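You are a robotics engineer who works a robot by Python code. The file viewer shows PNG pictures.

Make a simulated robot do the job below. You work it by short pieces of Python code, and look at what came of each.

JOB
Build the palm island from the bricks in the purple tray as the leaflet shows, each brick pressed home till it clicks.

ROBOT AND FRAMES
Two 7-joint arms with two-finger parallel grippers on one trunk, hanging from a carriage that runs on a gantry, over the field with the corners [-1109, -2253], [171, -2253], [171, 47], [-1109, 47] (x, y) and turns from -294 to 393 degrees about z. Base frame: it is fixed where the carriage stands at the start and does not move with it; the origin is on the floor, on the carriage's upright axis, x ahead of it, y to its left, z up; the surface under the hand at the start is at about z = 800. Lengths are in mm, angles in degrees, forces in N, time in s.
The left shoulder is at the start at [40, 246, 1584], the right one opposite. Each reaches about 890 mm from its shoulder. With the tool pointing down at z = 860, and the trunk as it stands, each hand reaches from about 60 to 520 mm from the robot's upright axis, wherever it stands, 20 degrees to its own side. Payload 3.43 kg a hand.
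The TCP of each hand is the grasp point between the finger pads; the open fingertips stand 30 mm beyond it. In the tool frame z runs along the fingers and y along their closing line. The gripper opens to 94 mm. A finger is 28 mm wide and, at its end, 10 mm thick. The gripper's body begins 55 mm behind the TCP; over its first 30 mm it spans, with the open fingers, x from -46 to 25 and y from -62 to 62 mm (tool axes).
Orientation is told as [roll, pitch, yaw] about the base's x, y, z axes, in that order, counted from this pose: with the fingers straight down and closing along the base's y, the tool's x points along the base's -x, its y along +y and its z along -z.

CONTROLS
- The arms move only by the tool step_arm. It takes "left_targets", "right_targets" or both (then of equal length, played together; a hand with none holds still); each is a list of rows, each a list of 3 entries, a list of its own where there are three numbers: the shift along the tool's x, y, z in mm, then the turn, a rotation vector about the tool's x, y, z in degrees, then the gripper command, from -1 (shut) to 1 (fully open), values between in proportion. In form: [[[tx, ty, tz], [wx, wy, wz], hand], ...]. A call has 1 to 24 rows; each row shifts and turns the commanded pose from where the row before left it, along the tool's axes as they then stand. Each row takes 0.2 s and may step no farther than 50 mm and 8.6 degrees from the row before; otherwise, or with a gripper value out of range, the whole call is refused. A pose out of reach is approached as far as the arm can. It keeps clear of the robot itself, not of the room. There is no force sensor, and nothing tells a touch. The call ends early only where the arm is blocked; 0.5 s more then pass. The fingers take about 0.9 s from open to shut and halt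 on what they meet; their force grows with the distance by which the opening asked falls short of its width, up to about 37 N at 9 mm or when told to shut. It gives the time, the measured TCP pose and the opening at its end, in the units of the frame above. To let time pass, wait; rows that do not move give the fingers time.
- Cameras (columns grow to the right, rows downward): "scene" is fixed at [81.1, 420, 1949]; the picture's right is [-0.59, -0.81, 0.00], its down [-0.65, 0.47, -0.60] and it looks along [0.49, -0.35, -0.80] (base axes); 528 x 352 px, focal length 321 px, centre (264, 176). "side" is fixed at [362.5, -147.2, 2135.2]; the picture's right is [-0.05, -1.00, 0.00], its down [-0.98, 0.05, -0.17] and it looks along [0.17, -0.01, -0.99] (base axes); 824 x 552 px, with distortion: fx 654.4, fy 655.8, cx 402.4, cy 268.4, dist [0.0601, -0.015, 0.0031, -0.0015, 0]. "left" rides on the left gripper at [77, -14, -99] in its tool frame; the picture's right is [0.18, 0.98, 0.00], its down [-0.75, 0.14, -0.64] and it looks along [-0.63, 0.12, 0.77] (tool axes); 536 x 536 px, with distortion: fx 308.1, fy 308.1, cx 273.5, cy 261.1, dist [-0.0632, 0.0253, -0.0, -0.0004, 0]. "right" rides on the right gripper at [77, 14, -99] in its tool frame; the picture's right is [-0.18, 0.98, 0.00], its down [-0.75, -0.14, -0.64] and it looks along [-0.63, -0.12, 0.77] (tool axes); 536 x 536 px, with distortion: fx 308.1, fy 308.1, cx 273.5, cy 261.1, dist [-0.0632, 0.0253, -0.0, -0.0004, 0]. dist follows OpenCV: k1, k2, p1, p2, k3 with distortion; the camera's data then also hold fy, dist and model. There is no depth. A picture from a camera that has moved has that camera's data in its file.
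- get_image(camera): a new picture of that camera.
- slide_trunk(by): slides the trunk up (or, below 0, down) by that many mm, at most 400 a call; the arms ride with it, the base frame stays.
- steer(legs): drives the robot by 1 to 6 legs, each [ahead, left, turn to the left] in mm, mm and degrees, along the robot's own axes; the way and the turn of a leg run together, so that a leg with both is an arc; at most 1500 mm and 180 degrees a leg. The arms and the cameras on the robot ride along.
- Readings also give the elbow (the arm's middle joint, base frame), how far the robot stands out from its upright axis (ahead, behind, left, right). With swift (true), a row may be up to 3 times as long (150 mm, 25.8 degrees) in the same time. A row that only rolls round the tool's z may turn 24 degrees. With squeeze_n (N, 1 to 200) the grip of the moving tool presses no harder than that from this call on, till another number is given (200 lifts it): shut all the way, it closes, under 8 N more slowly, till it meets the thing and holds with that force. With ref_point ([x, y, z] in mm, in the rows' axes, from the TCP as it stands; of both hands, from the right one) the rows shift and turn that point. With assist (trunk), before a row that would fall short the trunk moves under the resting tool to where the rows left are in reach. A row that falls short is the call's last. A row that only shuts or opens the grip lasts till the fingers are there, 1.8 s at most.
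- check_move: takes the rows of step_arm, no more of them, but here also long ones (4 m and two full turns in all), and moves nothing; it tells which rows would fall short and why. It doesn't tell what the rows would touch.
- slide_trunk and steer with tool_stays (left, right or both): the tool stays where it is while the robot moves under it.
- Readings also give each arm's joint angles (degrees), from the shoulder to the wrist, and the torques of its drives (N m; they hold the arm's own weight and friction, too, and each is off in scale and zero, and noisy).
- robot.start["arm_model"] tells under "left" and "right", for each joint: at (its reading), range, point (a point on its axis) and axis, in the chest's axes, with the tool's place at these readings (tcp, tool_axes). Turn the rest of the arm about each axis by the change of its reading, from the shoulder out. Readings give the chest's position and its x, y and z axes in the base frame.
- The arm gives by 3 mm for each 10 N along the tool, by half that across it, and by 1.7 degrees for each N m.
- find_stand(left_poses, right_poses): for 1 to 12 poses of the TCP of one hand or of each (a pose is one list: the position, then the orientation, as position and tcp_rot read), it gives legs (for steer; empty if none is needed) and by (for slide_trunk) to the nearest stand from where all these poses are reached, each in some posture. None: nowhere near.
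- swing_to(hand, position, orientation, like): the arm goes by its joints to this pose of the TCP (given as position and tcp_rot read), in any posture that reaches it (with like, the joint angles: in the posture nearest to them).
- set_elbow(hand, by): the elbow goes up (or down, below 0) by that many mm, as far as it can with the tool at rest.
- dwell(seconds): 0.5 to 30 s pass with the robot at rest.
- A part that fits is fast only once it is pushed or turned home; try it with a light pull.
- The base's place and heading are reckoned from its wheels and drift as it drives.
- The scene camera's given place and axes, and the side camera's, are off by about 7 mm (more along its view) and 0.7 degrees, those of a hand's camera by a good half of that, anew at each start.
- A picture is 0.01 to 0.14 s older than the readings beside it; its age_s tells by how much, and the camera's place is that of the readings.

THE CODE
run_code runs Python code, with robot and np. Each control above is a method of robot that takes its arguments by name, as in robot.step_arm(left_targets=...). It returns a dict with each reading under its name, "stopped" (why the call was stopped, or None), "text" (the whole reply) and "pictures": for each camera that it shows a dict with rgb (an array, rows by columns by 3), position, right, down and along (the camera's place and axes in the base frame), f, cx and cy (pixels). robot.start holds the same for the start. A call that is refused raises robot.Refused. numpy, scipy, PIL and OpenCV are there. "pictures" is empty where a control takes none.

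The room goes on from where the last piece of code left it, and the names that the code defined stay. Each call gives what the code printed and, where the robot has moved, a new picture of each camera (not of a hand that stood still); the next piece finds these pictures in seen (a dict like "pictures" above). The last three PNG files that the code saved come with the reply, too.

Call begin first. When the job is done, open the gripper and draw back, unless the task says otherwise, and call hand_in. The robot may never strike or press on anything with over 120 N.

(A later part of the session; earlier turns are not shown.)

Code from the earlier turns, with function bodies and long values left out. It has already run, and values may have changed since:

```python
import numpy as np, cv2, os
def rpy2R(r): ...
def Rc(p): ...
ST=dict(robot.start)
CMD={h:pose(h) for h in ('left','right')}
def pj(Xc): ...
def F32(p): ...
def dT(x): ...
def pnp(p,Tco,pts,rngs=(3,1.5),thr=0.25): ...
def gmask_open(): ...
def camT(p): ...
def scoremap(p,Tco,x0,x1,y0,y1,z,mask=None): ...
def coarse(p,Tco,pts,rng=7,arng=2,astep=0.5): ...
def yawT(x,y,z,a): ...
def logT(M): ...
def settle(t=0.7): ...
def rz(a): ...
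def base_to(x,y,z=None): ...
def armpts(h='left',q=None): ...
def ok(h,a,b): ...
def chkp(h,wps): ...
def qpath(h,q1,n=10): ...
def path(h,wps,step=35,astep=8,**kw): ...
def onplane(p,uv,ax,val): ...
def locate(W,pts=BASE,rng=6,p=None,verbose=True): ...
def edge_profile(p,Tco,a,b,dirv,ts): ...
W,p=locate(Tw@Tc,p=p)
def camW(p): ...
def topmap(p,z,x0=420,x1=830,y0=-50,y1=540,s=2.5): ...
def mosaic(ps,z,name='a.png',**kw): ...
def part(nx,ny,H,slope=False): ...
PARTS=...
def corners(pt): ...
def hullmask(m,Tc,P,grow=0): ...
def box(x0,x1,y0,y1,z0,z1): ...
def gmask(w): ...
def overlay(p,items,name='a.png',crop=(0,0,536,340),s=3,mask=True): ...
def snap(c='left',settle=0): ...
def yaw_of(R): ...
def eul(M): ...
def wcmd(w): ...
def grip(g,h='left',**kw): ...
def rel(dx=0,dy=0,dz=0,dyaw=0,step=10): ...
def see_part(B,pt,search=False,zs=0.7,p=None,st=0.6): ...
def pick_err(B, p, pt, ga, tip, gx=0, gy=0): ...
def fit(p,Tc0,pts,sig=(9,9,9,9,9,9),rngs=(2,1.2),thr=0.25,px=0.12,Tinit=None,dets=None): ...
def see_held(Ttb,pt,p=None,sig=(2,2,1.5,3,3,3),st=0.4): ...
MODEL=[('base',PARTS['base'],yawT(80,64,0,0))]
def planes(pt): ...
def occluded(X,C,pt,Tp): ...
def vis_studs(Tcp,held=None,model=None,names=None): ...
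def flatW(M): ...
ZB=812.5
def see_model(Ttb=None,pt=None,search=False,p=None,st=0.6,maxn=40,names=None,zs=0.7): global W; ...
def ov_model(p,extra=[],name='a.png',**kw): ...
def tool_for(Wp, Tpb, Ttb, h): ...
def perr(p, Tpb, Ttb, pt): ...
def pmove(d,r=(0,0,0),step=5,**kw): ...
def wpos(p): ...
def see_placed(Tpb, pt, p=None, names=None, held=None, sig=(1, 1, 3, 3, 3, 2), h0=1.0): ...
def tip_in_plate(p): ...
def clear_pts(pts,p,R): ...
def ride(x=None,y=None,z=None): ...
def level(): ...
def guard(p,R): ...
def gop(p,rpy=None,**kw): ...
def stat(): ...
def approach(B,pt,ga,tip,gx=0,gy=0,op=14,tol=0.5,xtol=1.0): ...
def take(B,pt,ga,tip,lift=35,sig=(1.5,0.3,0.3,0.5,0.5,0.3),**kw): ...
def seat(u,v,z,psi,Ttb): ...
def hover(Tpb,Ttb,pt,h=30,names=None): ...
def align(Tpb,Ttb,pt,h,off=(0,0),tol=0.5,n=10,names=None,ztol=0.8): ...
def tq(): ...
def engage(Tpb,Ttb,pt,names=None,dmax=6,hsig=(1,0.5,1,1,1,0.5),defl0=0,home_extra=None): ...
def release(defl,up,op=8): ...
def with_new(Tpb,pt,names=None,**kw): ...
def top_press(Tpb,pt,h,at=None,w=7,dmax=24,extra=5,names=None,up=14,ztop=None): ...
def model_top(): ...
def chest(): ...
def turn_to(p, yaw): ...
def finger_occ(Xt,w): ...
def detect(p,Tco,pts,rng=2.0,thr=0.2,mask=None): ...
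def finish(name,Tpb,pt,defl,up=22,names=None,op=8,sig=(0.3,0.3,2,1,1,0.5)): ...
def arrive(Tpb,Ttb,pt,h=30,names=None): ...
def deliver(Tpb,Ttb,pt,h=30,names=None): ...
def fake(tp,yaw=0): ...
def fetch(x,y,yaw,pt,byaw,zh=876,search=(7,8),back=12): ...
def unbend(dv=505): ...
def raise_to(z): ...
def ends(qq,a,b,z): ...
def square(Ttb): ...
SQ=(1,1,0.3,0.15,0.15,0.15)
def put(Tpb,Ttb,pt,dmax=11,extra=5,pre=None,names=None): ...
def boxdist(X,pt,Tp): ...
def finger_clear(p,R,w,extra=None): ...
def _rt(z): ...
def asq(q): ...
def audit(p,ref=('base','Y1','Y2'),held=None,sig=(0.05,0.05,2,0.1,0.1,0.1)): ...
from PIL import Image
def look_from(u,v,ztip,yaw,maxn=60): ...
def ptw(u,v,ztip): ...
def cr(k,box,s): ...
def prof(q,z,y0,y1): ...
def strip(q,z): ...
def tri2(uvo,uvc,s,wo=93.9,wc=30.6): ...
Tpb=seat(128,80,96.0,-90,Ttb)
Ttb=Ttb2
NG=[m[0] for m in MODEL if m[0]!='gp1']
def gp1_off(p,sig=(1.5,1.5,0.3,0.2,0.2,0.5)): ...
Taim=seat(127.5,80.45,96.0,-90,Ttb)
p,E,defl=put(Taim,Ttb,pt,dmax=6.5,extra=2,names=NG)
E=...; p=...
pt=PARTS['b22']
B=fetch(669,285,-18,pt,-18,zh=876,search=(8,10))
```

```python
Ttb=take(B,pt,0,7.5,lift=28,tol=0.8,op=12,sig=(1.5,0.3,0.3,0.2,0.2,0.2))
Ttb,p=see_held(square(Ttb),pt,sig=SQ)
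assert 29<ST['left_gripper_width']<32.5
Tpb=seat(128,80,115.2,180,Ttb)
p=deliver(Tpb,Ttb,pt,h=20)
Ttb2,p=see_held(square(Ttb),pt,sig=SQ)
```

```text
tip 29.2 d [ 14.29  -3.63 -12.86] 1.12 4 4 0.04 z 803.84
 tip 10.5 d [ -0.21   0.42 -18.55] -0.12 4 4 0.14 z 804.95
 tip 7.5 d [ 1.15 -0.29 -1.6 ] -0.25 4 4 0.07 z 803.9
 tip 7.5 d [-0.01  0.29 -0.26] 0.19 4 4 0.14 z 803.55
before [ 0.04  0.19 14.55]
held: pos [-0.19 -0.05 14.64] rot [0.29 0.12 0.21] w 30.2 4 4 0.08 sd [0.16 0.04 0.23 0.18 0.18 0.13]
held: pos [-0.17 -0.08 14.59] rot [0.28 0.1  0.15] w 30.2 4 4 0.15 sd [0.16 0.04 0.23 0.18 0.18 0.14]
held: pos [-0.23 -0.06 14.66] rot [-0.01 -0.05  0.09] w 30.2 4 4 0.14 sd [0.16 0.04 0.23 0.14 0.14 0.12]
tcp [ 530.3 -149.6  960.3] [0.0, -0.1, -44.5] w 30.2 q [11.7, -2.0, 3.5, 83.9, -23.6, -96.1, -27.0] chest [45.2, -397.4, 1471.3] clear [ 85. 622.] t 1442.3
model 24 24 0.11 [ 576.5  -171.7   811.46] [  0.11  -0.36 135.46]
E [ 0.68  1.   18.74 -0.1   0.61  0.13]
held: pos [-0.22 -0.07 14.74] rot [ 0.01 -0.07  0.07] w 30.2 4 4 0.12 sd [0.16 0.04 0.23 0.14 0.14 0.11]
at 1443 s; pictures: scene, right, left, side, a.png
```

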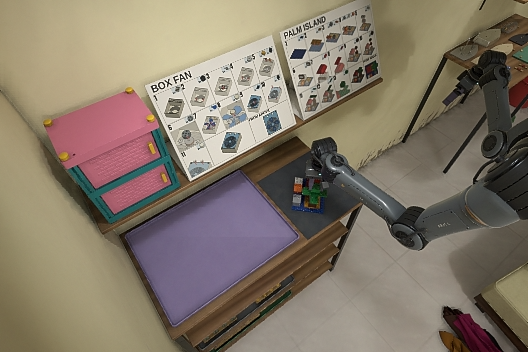

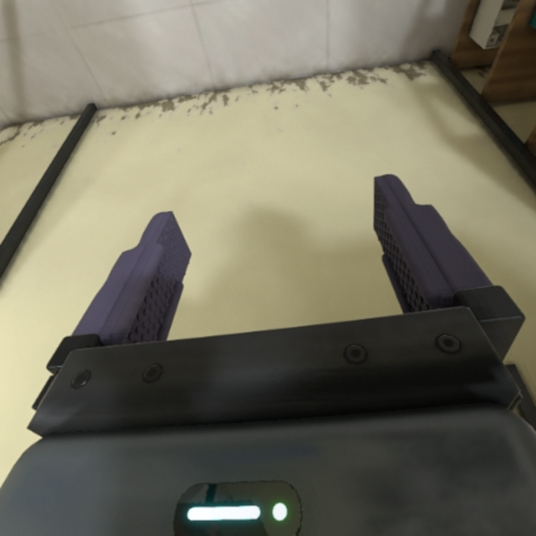

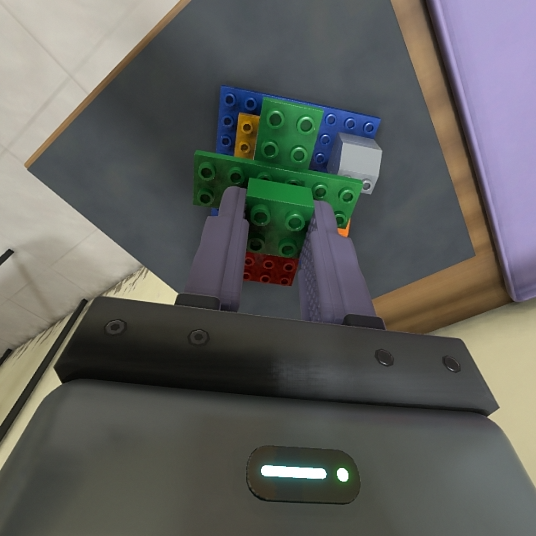

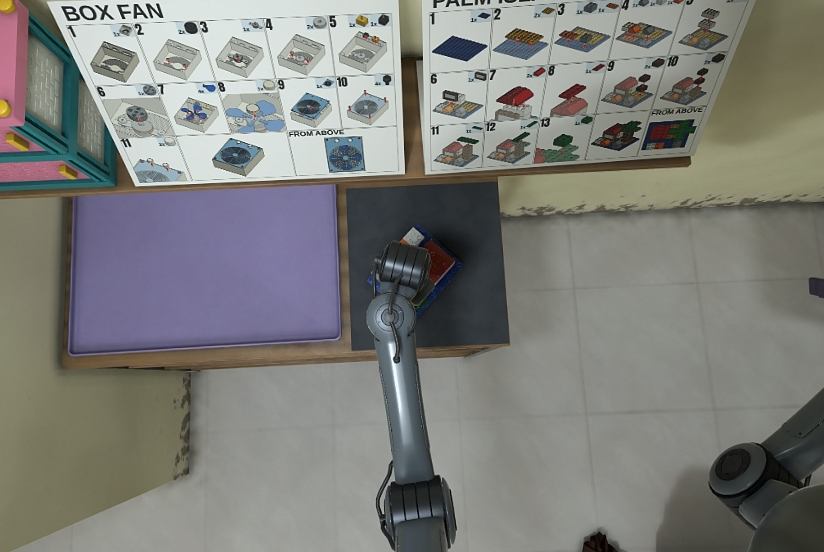

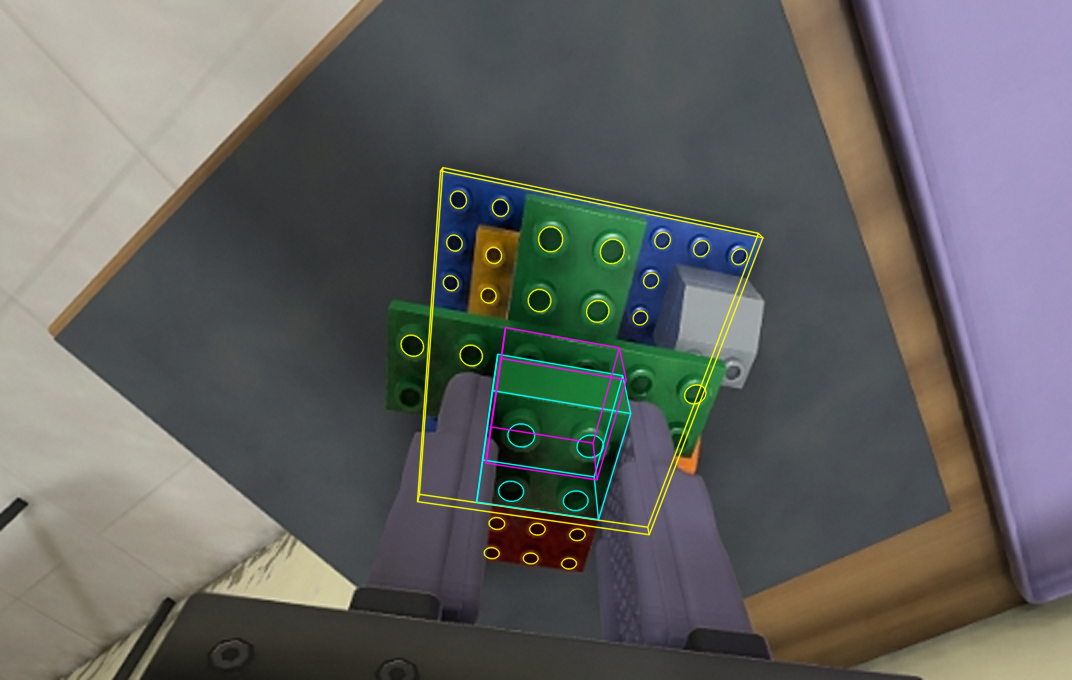

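```python
Ttb=Ttb2
p,E,defl=put(Tpb,Ttb,pt,dmax=10,extra=5)
Image.fromarray(p['rgb'][60:320,150:460]).resize((1240,1040),Image.LANCZOS).save('a.png')
if E[2]<0.8:
    E=finish('grB',Tpb,pt,defl,up=30)
```

```text
al [ 0.67  1.05 18.66 -0.12  0.63  0.1 ] 23 23
 al [ 0.68 -0.06  7.51 -0.03  0.07  0.11] 22 23
 al [-0.27 -0.22  5.57 -0.03  0.06  0.1 ] 21 22
 en [-0.59 -0.23  3.49 -0.03  0.19  0.29] hand h 3.74 defl 0.4 tq -0.2 22 4
 en [-0.48 -0.09  2.87 -0.12  0.22  0.23] hand h 3.07 defl 2.3 tq -1.7 22 4
 en [-0.56 -0.15  1.18 -0.24  0.02  0.31] hand h 1.47 defl 3.2 tq -3.3 21 4
 en [-0.54 -0.14 -0.27 -0.15  0.27  0.26] hand h -0.04 defl 4.2 tq -4.7 21 4
 en [-0.59 -0.14 -0.41 -0.09  0.5   0.24] hand h -0.18 defl 6.5 tq -5.7 22 4
 en [-0.58 -0.14 -0.41 -0.16  0.53  0.22] hand h -0.20 defl 9.0 tq -7.6 22 4
 en [-0.59 -0.12 -0.39 -0.12  0.53  0.22] hand h -0.15 defl 10.1 tq -8.2 22 4
placed [-0.03  0.11  0.04  0.18  0.05  0.  ] 4 4 sd [0.11 0.45 0.44] ref 30
at 1462 s; pictures: scene, left, side, a.png, b.png
```

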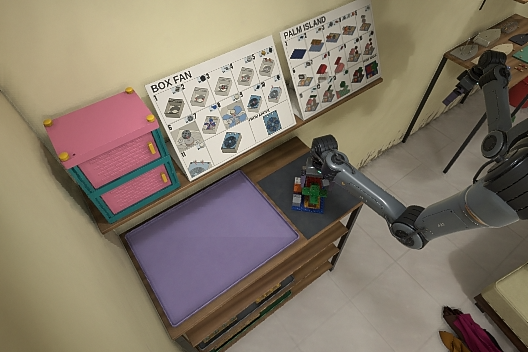

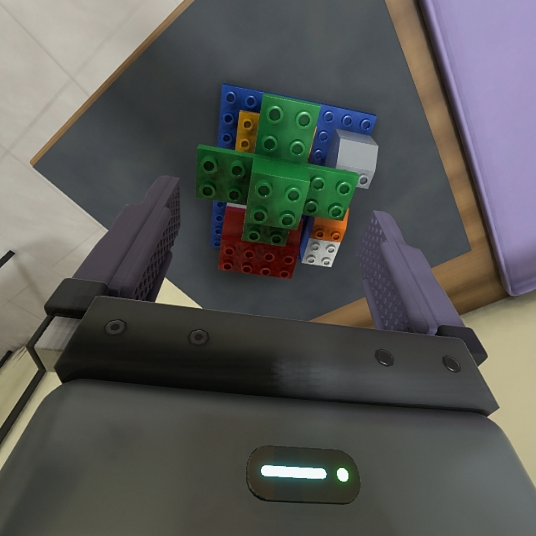

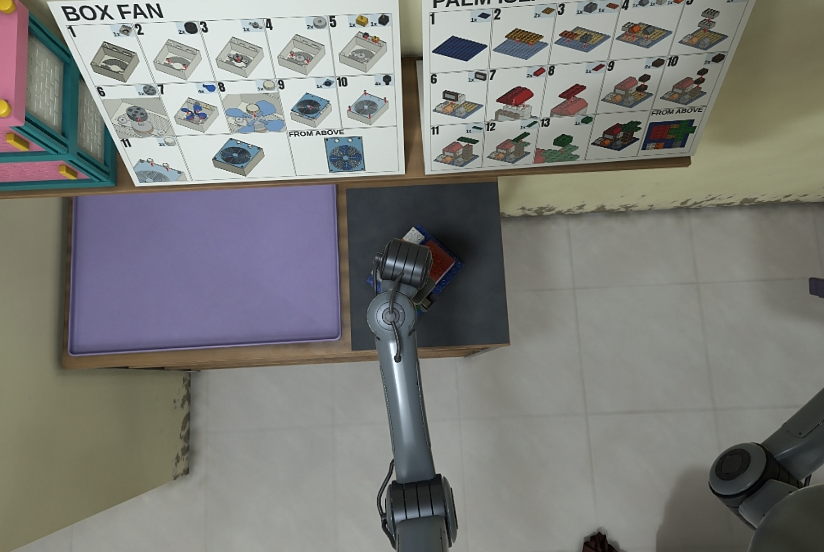

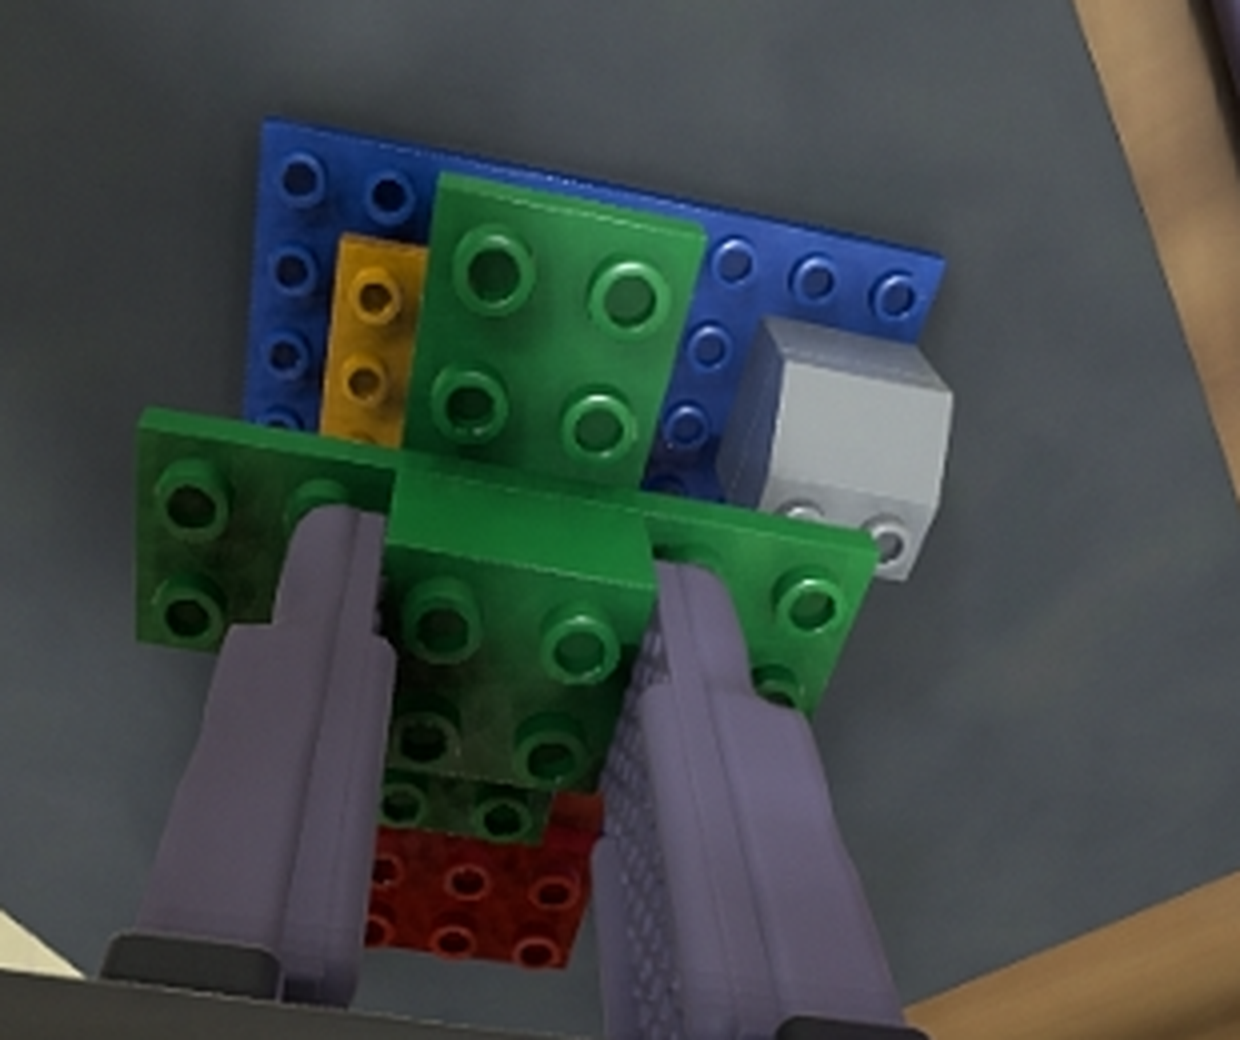

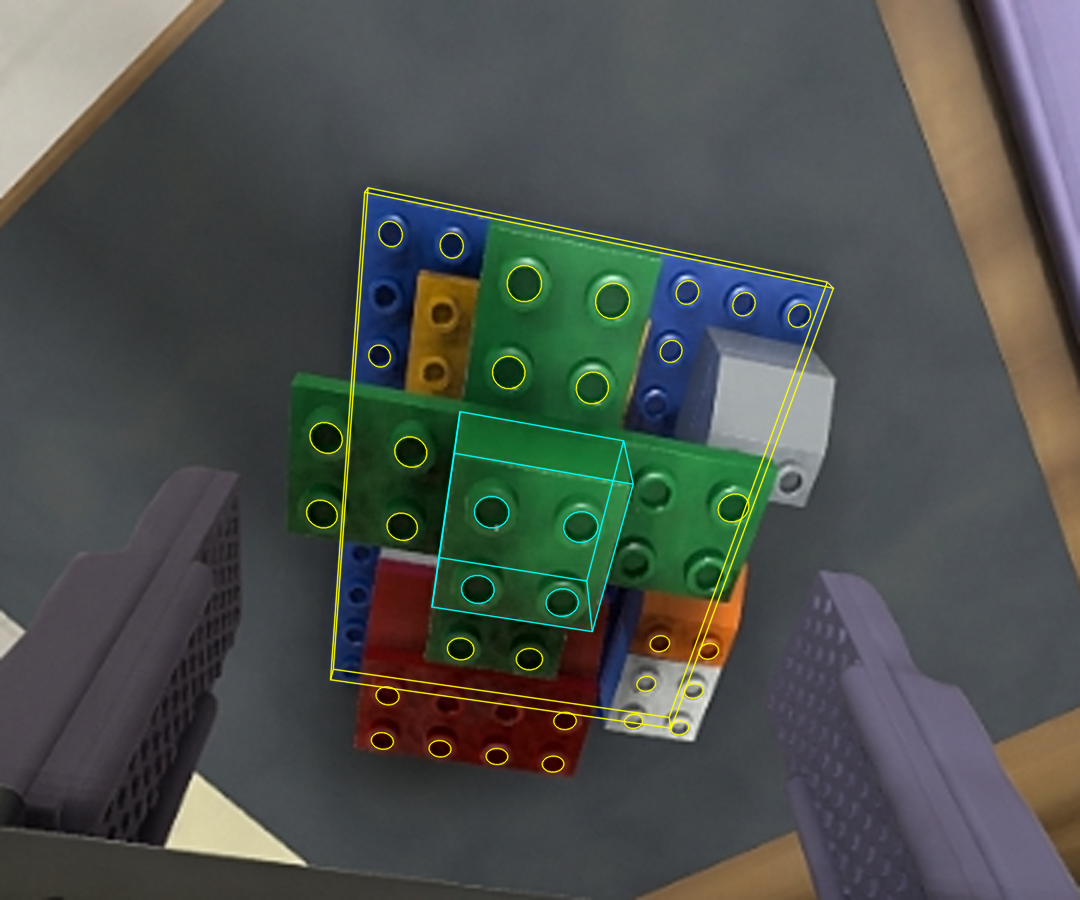

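```python
MD={m[0]:m for m in MODEL}
p=see_model(maxn=60);audit(p,ref=('base','Y1','Y2','gp1','gp2','redP'))
grip(wcmd(7))
gop(ptw(128,80,135))
ride(x=ptw(48,80,0)[0]-485,y=ptw(48,80,0)[1]-246)
REF=['base','Y2','wh2','orgSl','grySl']
p=see_model(search=True,names=REF);print(tip_in_plate(p));stat()
gop(ptw(48,96,CMD['left'][0][2]-30-ZB),[0,0,yaw_of(W)-180])
print('fc',finger_clear(ptw(48,96,84),CMD['left'][1],7))
ride(z=chest()[2]-(CMD['left'][0][2]-ptw(48,96,88)[2]))
p=see_model(search=True,names=REF);print(tip_in_plate(p),p['inf']['good'],p['inf']['n']);stat()
```

```text
ref 30 31 0.14 [0.03 0.02 0.07 0.02 0.02 0.02]
base n 9 dh -0.19 +-0.15 res px [-0.01 -0.01] after 0.09
Y2 n 2 dh -0.30 +-0.27 res px [-0.03 -0.13] after 0.14
wh2 n 4 dh 0.70 +-0.12 res px [0.07 0.46] after 0.12
orgSl n 2 dh 0.49 +-0.16 res px [0.12 0.29] after 0.14
redP n 8 dh 0.10 +-0.08 res px [0.03 0.14] after 0.12
gp1 n 6 dh 0.10 +-0.13 res px [-0.05  0.06] after 0.1
gp2 n 6 dh -0.17 +-0.10 res px [ 0.03 -0.03] after 0.1
grB n 4 dh -0.04 +-0.11 res px [-0.13 -0.01] after 0.05
[ 49.24  76.99 136.2 ]
tcp [ 589.5 -203.8  979.4] [-0.1, 0.3, -44.8] w 6.2 q [12.1, -2.7, 4.0, 86.3, -23.8, -99.1, -27.5] chest [103.4, -451.4, 1471.5] clear [ 25. 676.] t 1466.6
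fc 13.103392877786263
[48.04 95.7  87.06] 15 15
tcp [ 576.1 -217.2  930.4] [0.0, -0.2, -44.8] w 6.2 q [9.6, -3.5, 2.8, 89.2, -24.1, -99.3, -26.0] chest [103.4, -451.4, 1424.4] clear [ 40. 689.] t 1469.8
at 1470 s; pictures: scene, right, left, side
```

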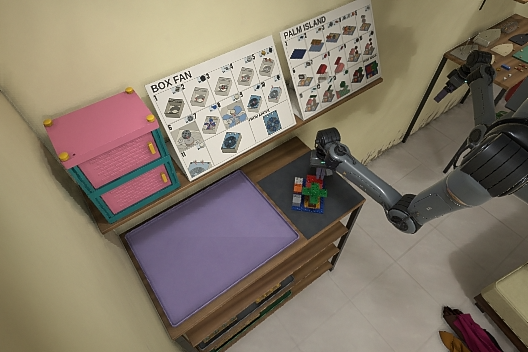

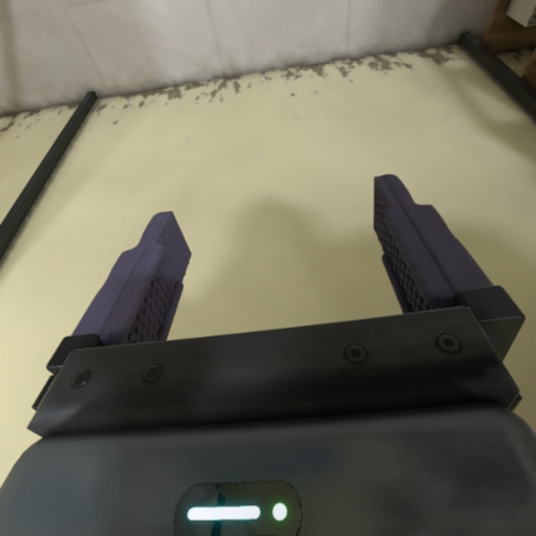

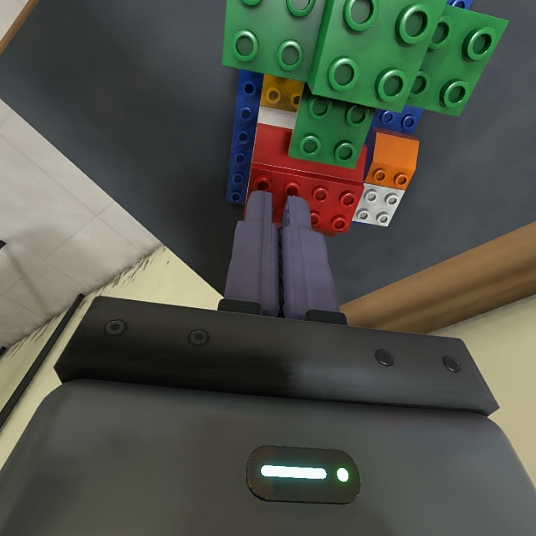

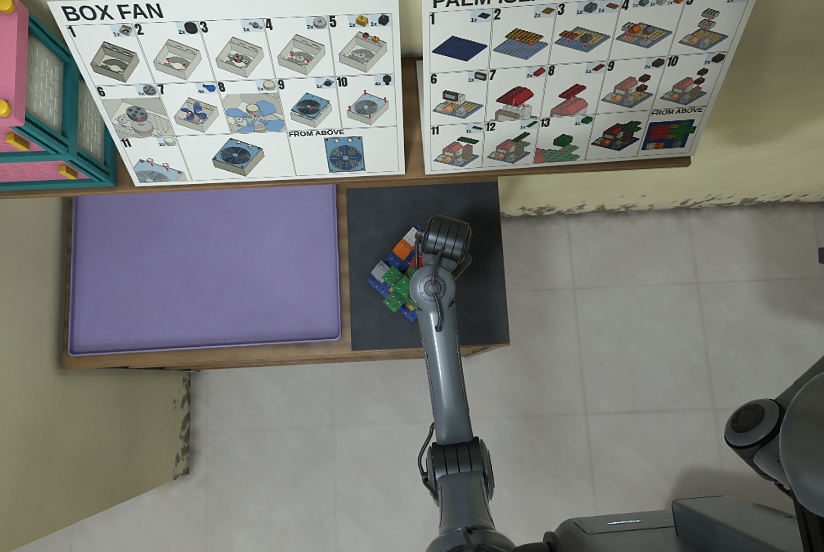

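```python
REF=['base','Y2','gp1','gp2','grB','grySl']
print(top_press(MD['redP'][2],MD['redP'][1],0.5,at=(48,96),dmax=12,extra=None,up=7,names=REF))
p=see_model(names=REF);gop(ptw(48,64,78),step=6)
print(top_press(MD['redP'][2],MD['redP'][1],0.5,at=(48,64),dmax=12,extra=None,up=12,names=REF))
stat()
```

```text
pr tip [47.52 95.99] h 0.65 defl 2.0 tq -1.4 13
 pr tip [47.51 96.  ] h 0.61 defl 5.9 tq -4.8 14
 pr tip [47.49 95.99] h 0.56 defl 9.9 tq -7.3 14
 pr tip [47.44 95.97] h 0.53 defl 12.3 tq -9.8 13
0.5258716563818382
 pr tip [47.91 63.55] h 0.98 defl 2.1 tq -2.5 9
 pr tip [47.84 63.39] h 0.75 defl 5.9 tq -5.6 9
 pr tip [47.8  63.37] h 0.68 defl 9.8 tq -8.9 9
 pr tip [47.79 63.3 ] h 0.57 defl 12.2 tq -11.1 9
0.5743195460078141
tcp [ 602.  -193.7  923.2] [0.1, -0.2, -44.8] w 6.1 q [14.1, -1.8, 4.9, 82.5, -24.2, -96.9, -27.9] chest [103.5, -451.5, 1424.4] clear [ 14. 666.] t 1492.1
at 1492 s; pictures: scene, left, side
```

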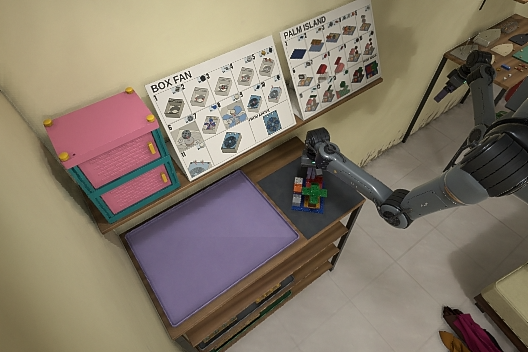

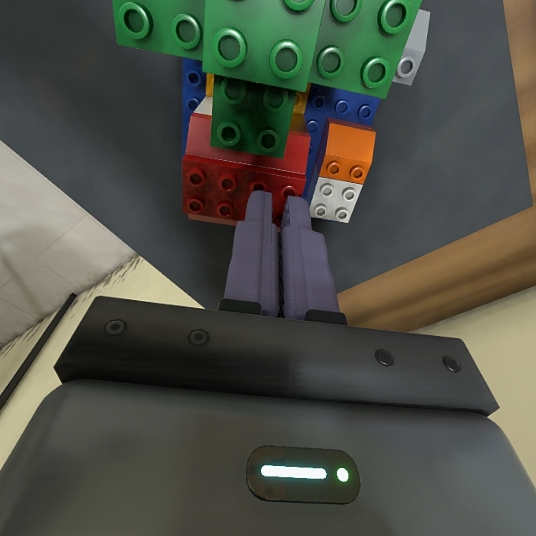

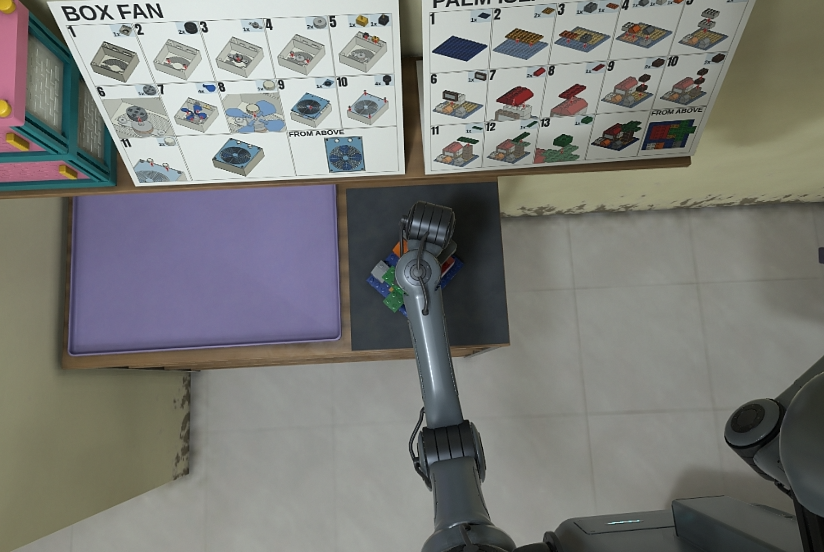

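```python
gop(ptw(52,76,90),step=8)
ride(z=chest()[2]+45)
gop(ptw(95,55,132))
turn_to(CMD['left'][0],-135);stat()
ride(y=ptw(48,16,0)[1]-246)
p=see_model(search=True);print(tip_in_plate(p))
gop(ptw(88,13,CMD['left'][0][2]-30-ZB),[0,0,yaw_of(W)-270]);stat()
for z in (110,90,70,50,38): print(z,finger_clear(ptw(88,13,z),CMD['left'][1],7,extra=[[x,y,-55] for x in(-46,-20,0,25) for y in (-62,-40,-20,0,20,40,62)]))
```

```text
tcp [ 572.3 -155.5  974.7] [0.0, -0.1, -134.8] w 6.1 q [15.9, -6.1, 23.2, 83.1, -64.5, -102.9, -94.8] chest [103.7, -451.3, 1468.2] clear [ 43. 606.] t 1498.1
[126.41  24.29 132.16]
tcp [ 606.  -129.7  973.7] [0.1, -0.1, -134.8] w 6.1 q [20.4, -2.8, 16.4, 75.5, -61.4, -99.3, -91.1] chest [102.9, -408.4, 1468.1] clear [ 10. 580.] t 1501.8
110 18.93369351645628
90 11.629703349613132
70 6.72681202353695
50 8.182657590289194
38 6.72681202353695
at 1502 s; pictures: scene, right, left, side
```

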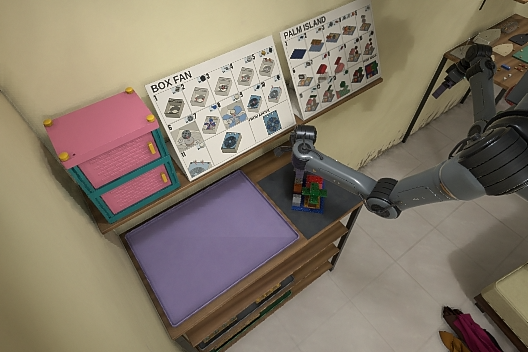

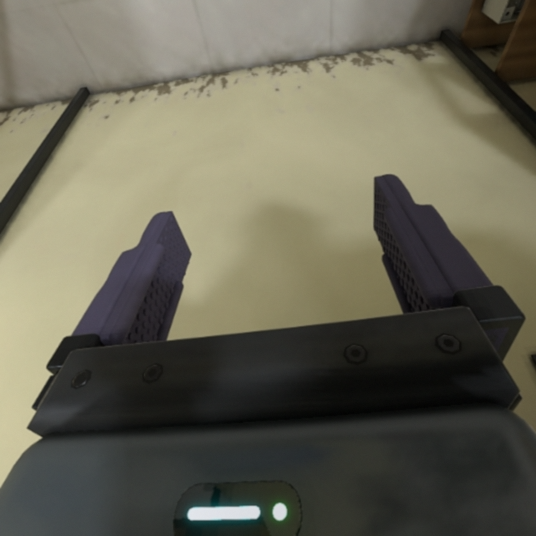

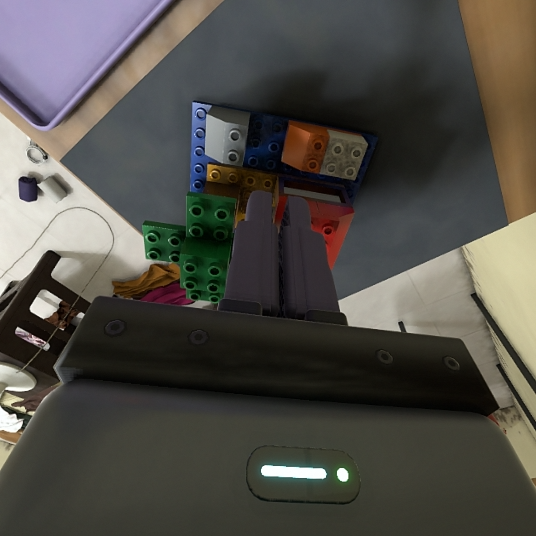

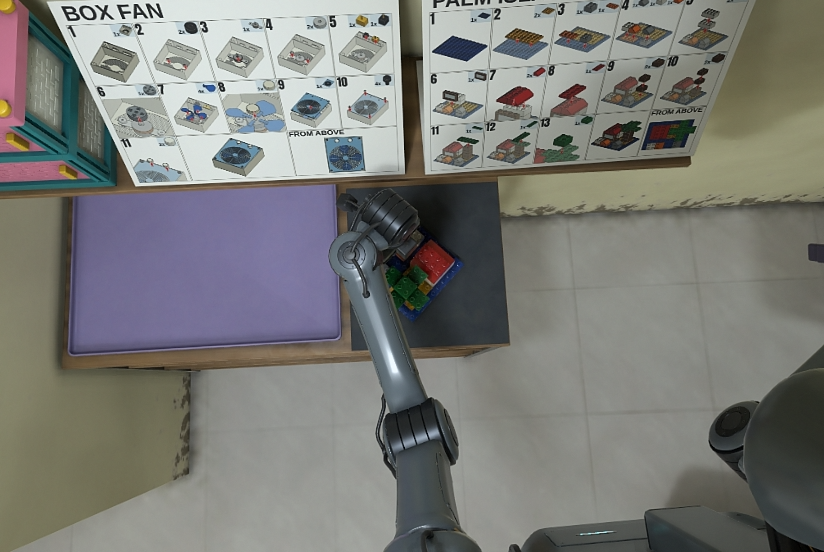

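```python
EX=[[x,y,-55] for x in(-46,-20,0,25) for y in (-62,-40,-20,0,20,40,62)]
p=see_model();tp=tip_in_plate(p);print(tp)
ride(z=chest()[2]-20)
p=see_model();gop(ptw(85,13,tip_in_plate(p)[2]),step=5)
ride(z=chest()[2]-(CMD['left'][0][2]-ptw(0,0,42)[2]));stat()
p=see_model(search=True);print(tip_in_plate(p))
gop(ptw(70,10,36),step=6);gop(ptw(42,8,34),step=6);stat()
print('fc',finger_clear(CMD['left'][0],CMD['left'][1],94,extra=EX))
assert finger_clear(CMD['left'][0],CMD['left'][1],94,extra=EX)>4
grip(1)
p=see_model(maxn=60);audit(p)
pS=p
Image.fromarray(p['rgb'][110:300,160:420]).resize((1560,1140),Image.LANCZOS).save('a.png')
```

```text
[ 90.28  13.85 132.35]
Traceback (most recent call last):
  File "code151", line 5, in <module>
    p=see_model();gop(ptw(85,13,tip_in_plate(p)[2]),step=5)
                  ~~~^^^^^^^^^^^^^^^^^^^^^^^^^^^^^^^^^^^^^^
  File "code56", line 35, in gop
    if c<6 or wl<2: raise Short('clearance shelf %.0f wall %.0f at %s'%(c,wl,p0+(p-p0)*s))
                    ^^^^^^^^^^^^^^^^^^^^^^^^^^^^^^^^^^^^^^^^^^^^^^^^^^^^^^^^^^^^^^^^^^^^^^
Short: clearance shelf 5 wall 582 at [ 609.75 -132.4   954.91]
at 1504 s; pictures: scene, right, left, side
```

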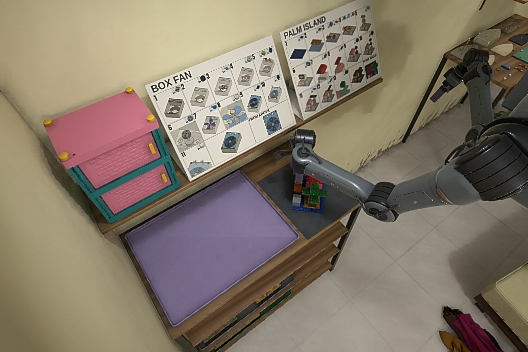

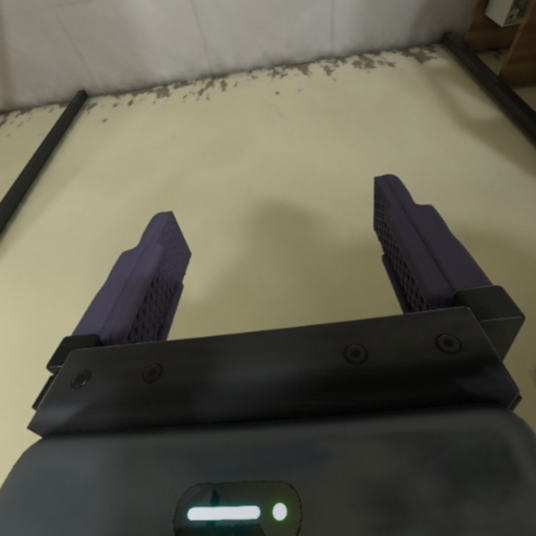

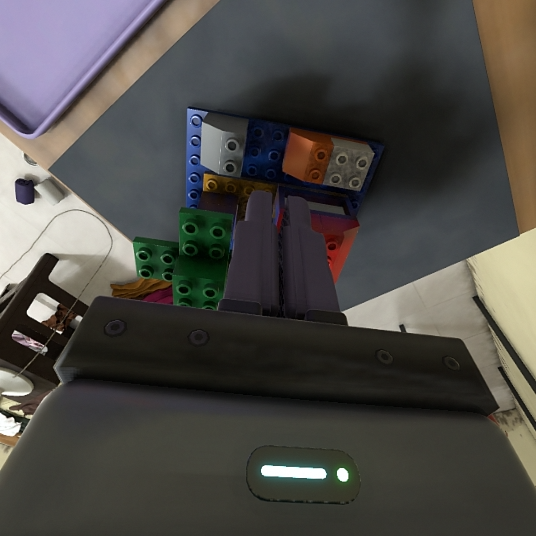

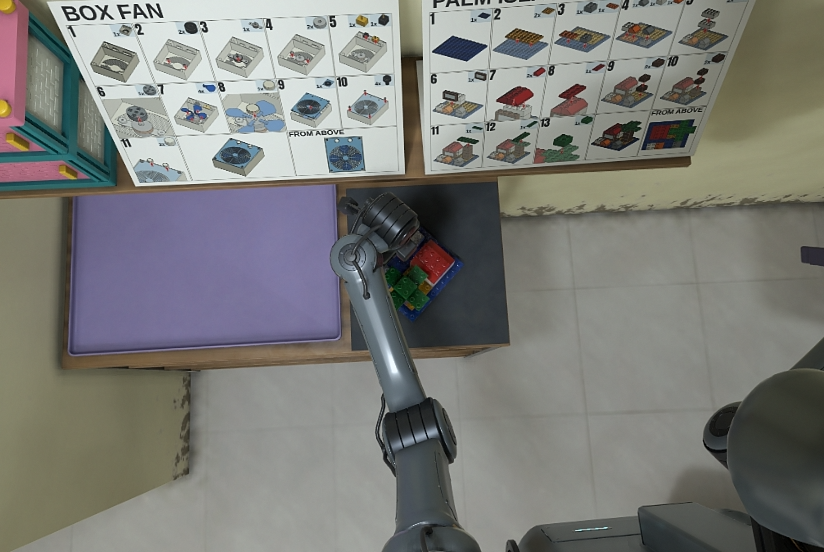

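```python
grip(-1)
p=see_model();tp=tip_in_plate(p);print(tp)
print([round(finger_clear(ptw(tp[0],tp[1],z),CMD['left'][1],0,extra=EX),1) for z in (100,90,80,70,60,50,42)])
ride(z=chest()[2]-(CMD['left'][0][2]-ptw(0,0,42)[2]));stat()
p=see_model(search=True);print(tip_in_plate(p))
gop(ptw(80,14,35),step=6);gop(ptw(62,10,34),step=6);gop(ptw(42,8,33),step=6);stat()
print('fc',finger_clear(CMD['left'][0],CMD['left'][1],94,extra=EX))
assert finger_clear(CMD['left'][0],CMD['left'][1],94,extra=EX)>4
grip(1)
p=see_model(maxn=60);audit(p)
pS=p
Image.fromarray(p['rgb'][110:300,160:420]).resize((1560,1140),Image.LANCZOS).save('a.png')
```

```text
[ 90.36  13.54 112.51]
[np.float64(13.8), np.float64(12.5), np.float64(9.2), np.float64(7.2), np.float64(7.2), np.float64(8.1), np.float64(7.2)]
tcp [ 605.5 -130.6  885.2] [0.1, 0.0, -134.8] w 0.0 q [20.4, -2.5, 16.0, 75.1, -61.3, -98.8, -90.9] chest [103.0, -407.8, 1380.5] clear [ 10. 581.] t 1507.5
[89.7  13.71 42.82]
tcp [ 644.1 -160.4  875.6] [0.0, -0.2, -134.7] w 0.0 q [26.7, 1.5, 4.5, 63.8, -54.5, -90.9, -87.8] chest [103.1, -407.9, 1380.4] clear [ 20. 609.] t 1511.4
fc 11.61466916247256
ref 6 6 0.07 [0.05 0.17 0.26 0.18 0.15 0.08]
base n 4 dh 0.04 +-0.10 res px [-0.    0.02] after 0.08
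Y2 n 2 dh -0.07 +-0.10 res px [ 0.02 -0.07] after 0.08
wh2 n 4 dh -0.21 +-0.10 res px [ 0.1  -0.22] after 0.08
orgSl n 2 dh -0.19 +-0.12 res px [ 0.06 -0.19] after 0.11
at 1513 s; pictures: scene, right, left, side, a.png
```

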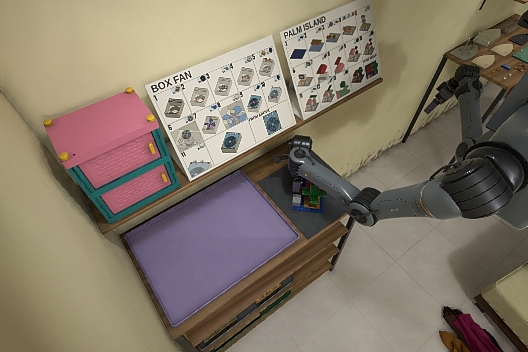

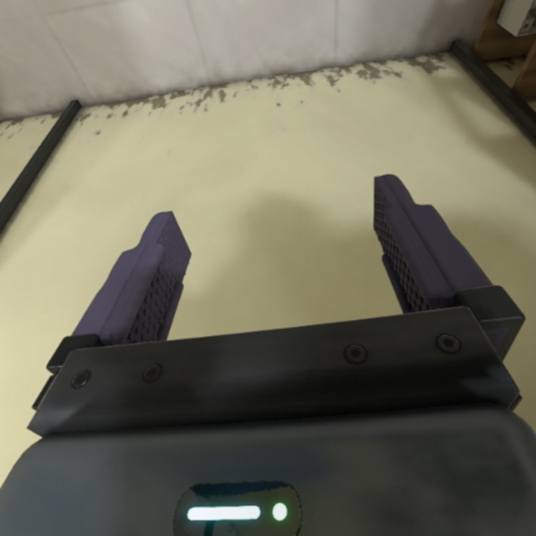

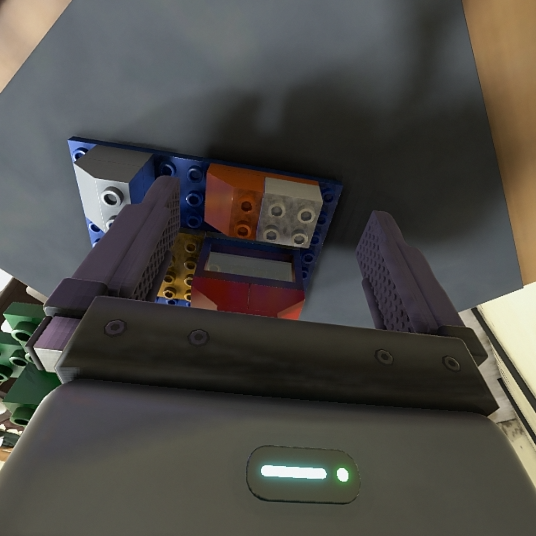

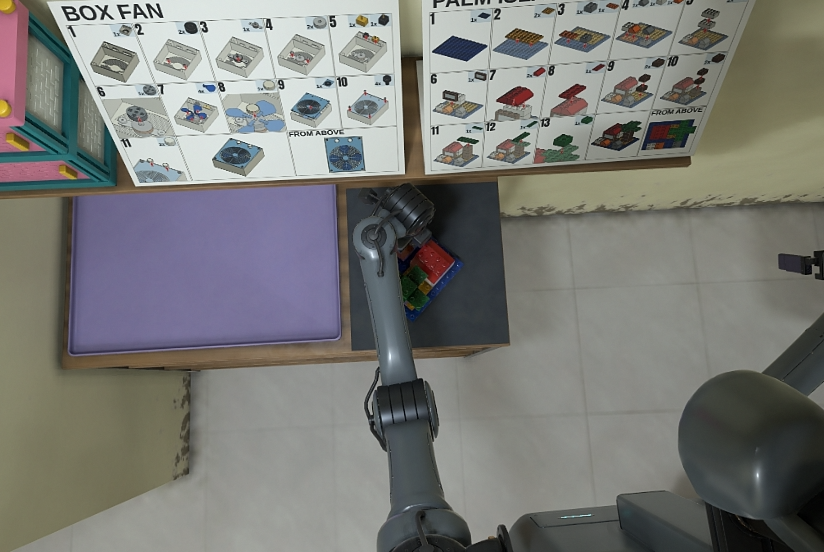

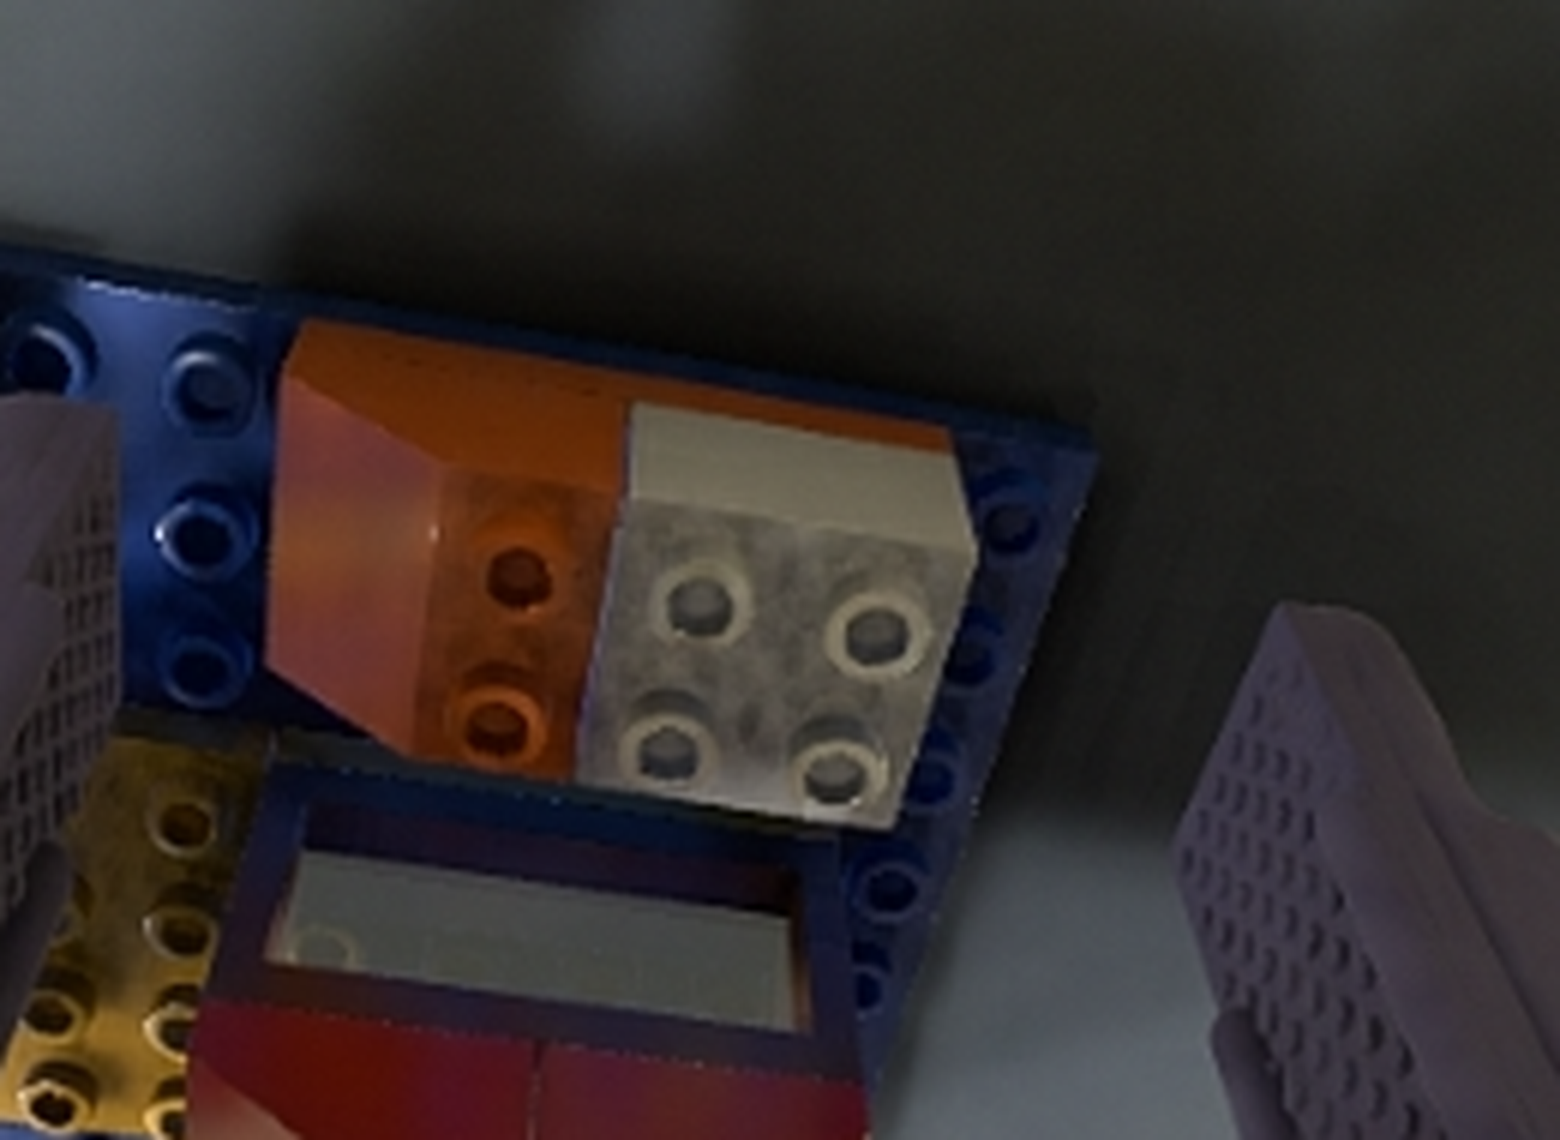

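```python
grip(-1)
p0=CMD['left'][0].copy()
gop(ptw(48,-25,36),step=6)
ride(y=chest()[1]+170);stat()
ride(x=chest()[0]-230);stat()
ride(z=chest()[2]+130)
c=chest();turn_to([c[0]+485,c[1]+246,CMD['left'][0][2]],-30)
grip(1);stat()
```

```text
tcp [663.9  36.7 877. ] [0.0, 0.0, -134.8] w 0.2 q [30.7, 4.5, 4.5, 57.8, -53.5, -88.0, -90.3] chest [104.5, -240.4, 1380.0] clear [ 18. 414.] t 1518.6
tcp [440.1  35.5 875.8] [0.0, -0.1, -135.0] w 0.2 q [30.7, 4.5, 4.5, 57.8, -53.5, -88.0, -90.3] chest [-119.5, -239.5, 1380.3] clear [174. 415.] t 1521.2
tcp [ 363.     5.3 1006.1] [0.0, -0.2, -30.2] w 93.6 q [10.5, -1.3, -0.2, 86.3, -9.6, -96.8, -22.8] chest [-120.1, -240.3, 1510.0] clear [252. 474.] t 1529.0
at 1529 s; pictures: scene, right, left, side
```

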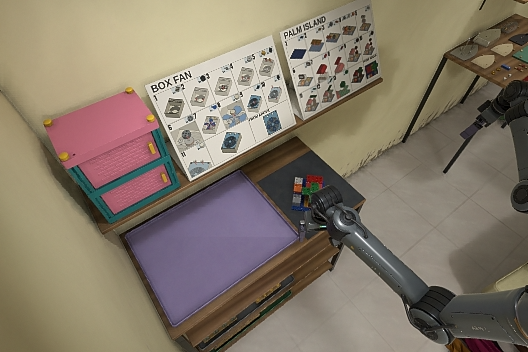

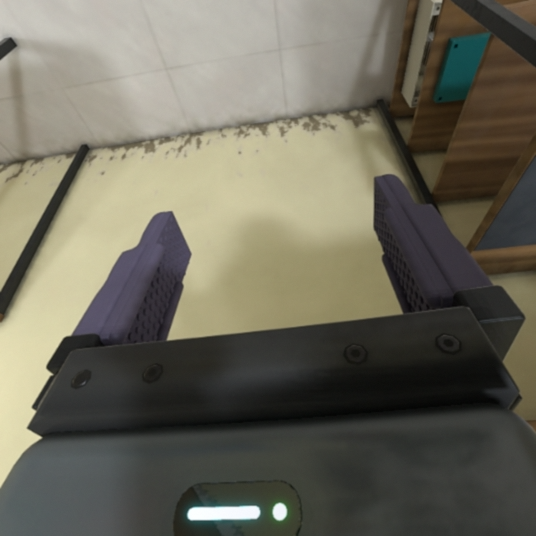

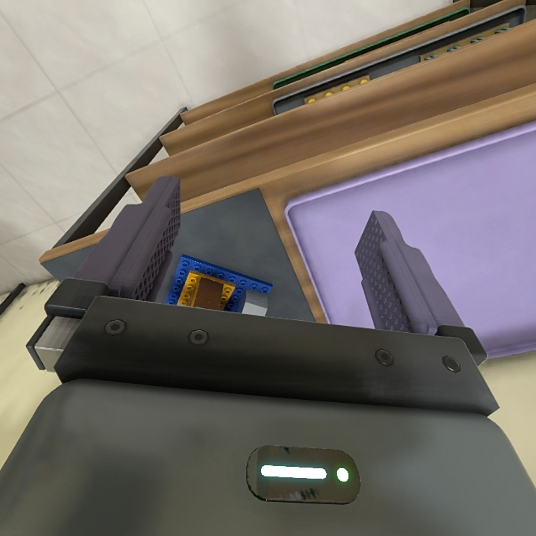

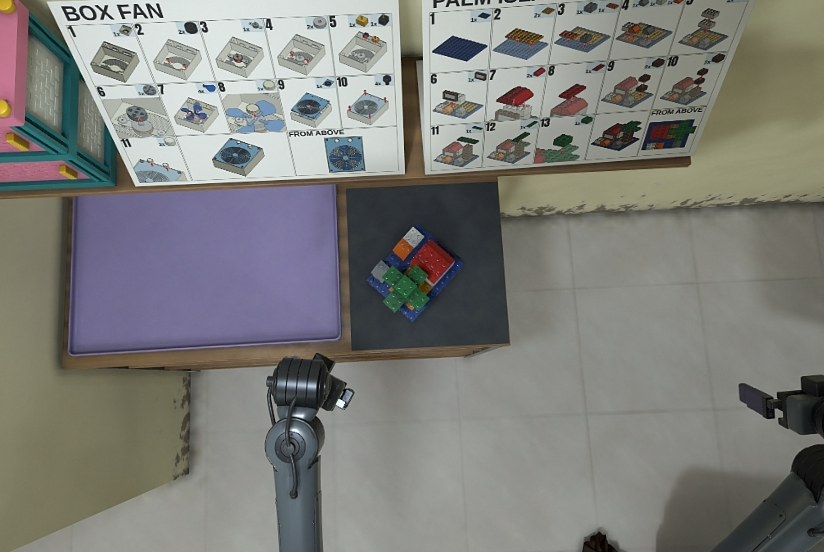

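```python
R1=rpy2R([0,-32,-48])
print(R1[:,2])
ride(x=-80,y=-280)
gop([420,-30,960],R1,step=15)
pf=snap(settle=0.6);stat()
im=Image.fromarray(pf['rgb'][40:320,110:450]).rotate(180).resize((1360,1120),Image.LANCZOS);im.save('a.png')
gop([400,-30,1005],[0,0,-30],step=15)
ride(x=-170,y=-150);stat()
s0=robot.start['pictures'];s1={c:robot.get_image(camera=c)['pictures'][c] for c in('side','scene')}
Image.fromarray(np.vstack([s0['side']['rgb'][:400],s1['side']['rgb'][:400]])).resize((1236,1200),Image.LANCZOS).save('b.png')
Image.fromarray(np.vstack([s0['scene']['rgb'],s1['scene']['rgb']])).resize((1056,1408),Image.LANCZOS).save('c.png')
```

```text
[ 0.35 -0.39 -0.85]
tcp [419.5 -29.2 963.1] [-0.2, -32.3, -47.7] w 93.6 q [10.2, -2.6, 25.1, 75.3, -60.1, -61.5, -16.6] chest [-80.1, -280.1, 1510.6] clear [263. 417.] t 1533.5
tcp [ 307.7  102.2 1005.6] [0.3, -0.2, -29.5] w 93.6 q [12.9, -3.3, 9.4, 83.5, -44.3, -97.6, 3.0] chest [-171.6, -149.4, 1511.4] clear [309. 361.] t 1537.1
at 1537 s; pictures: scene, right, left, side, a.png, b.png, c.png
```

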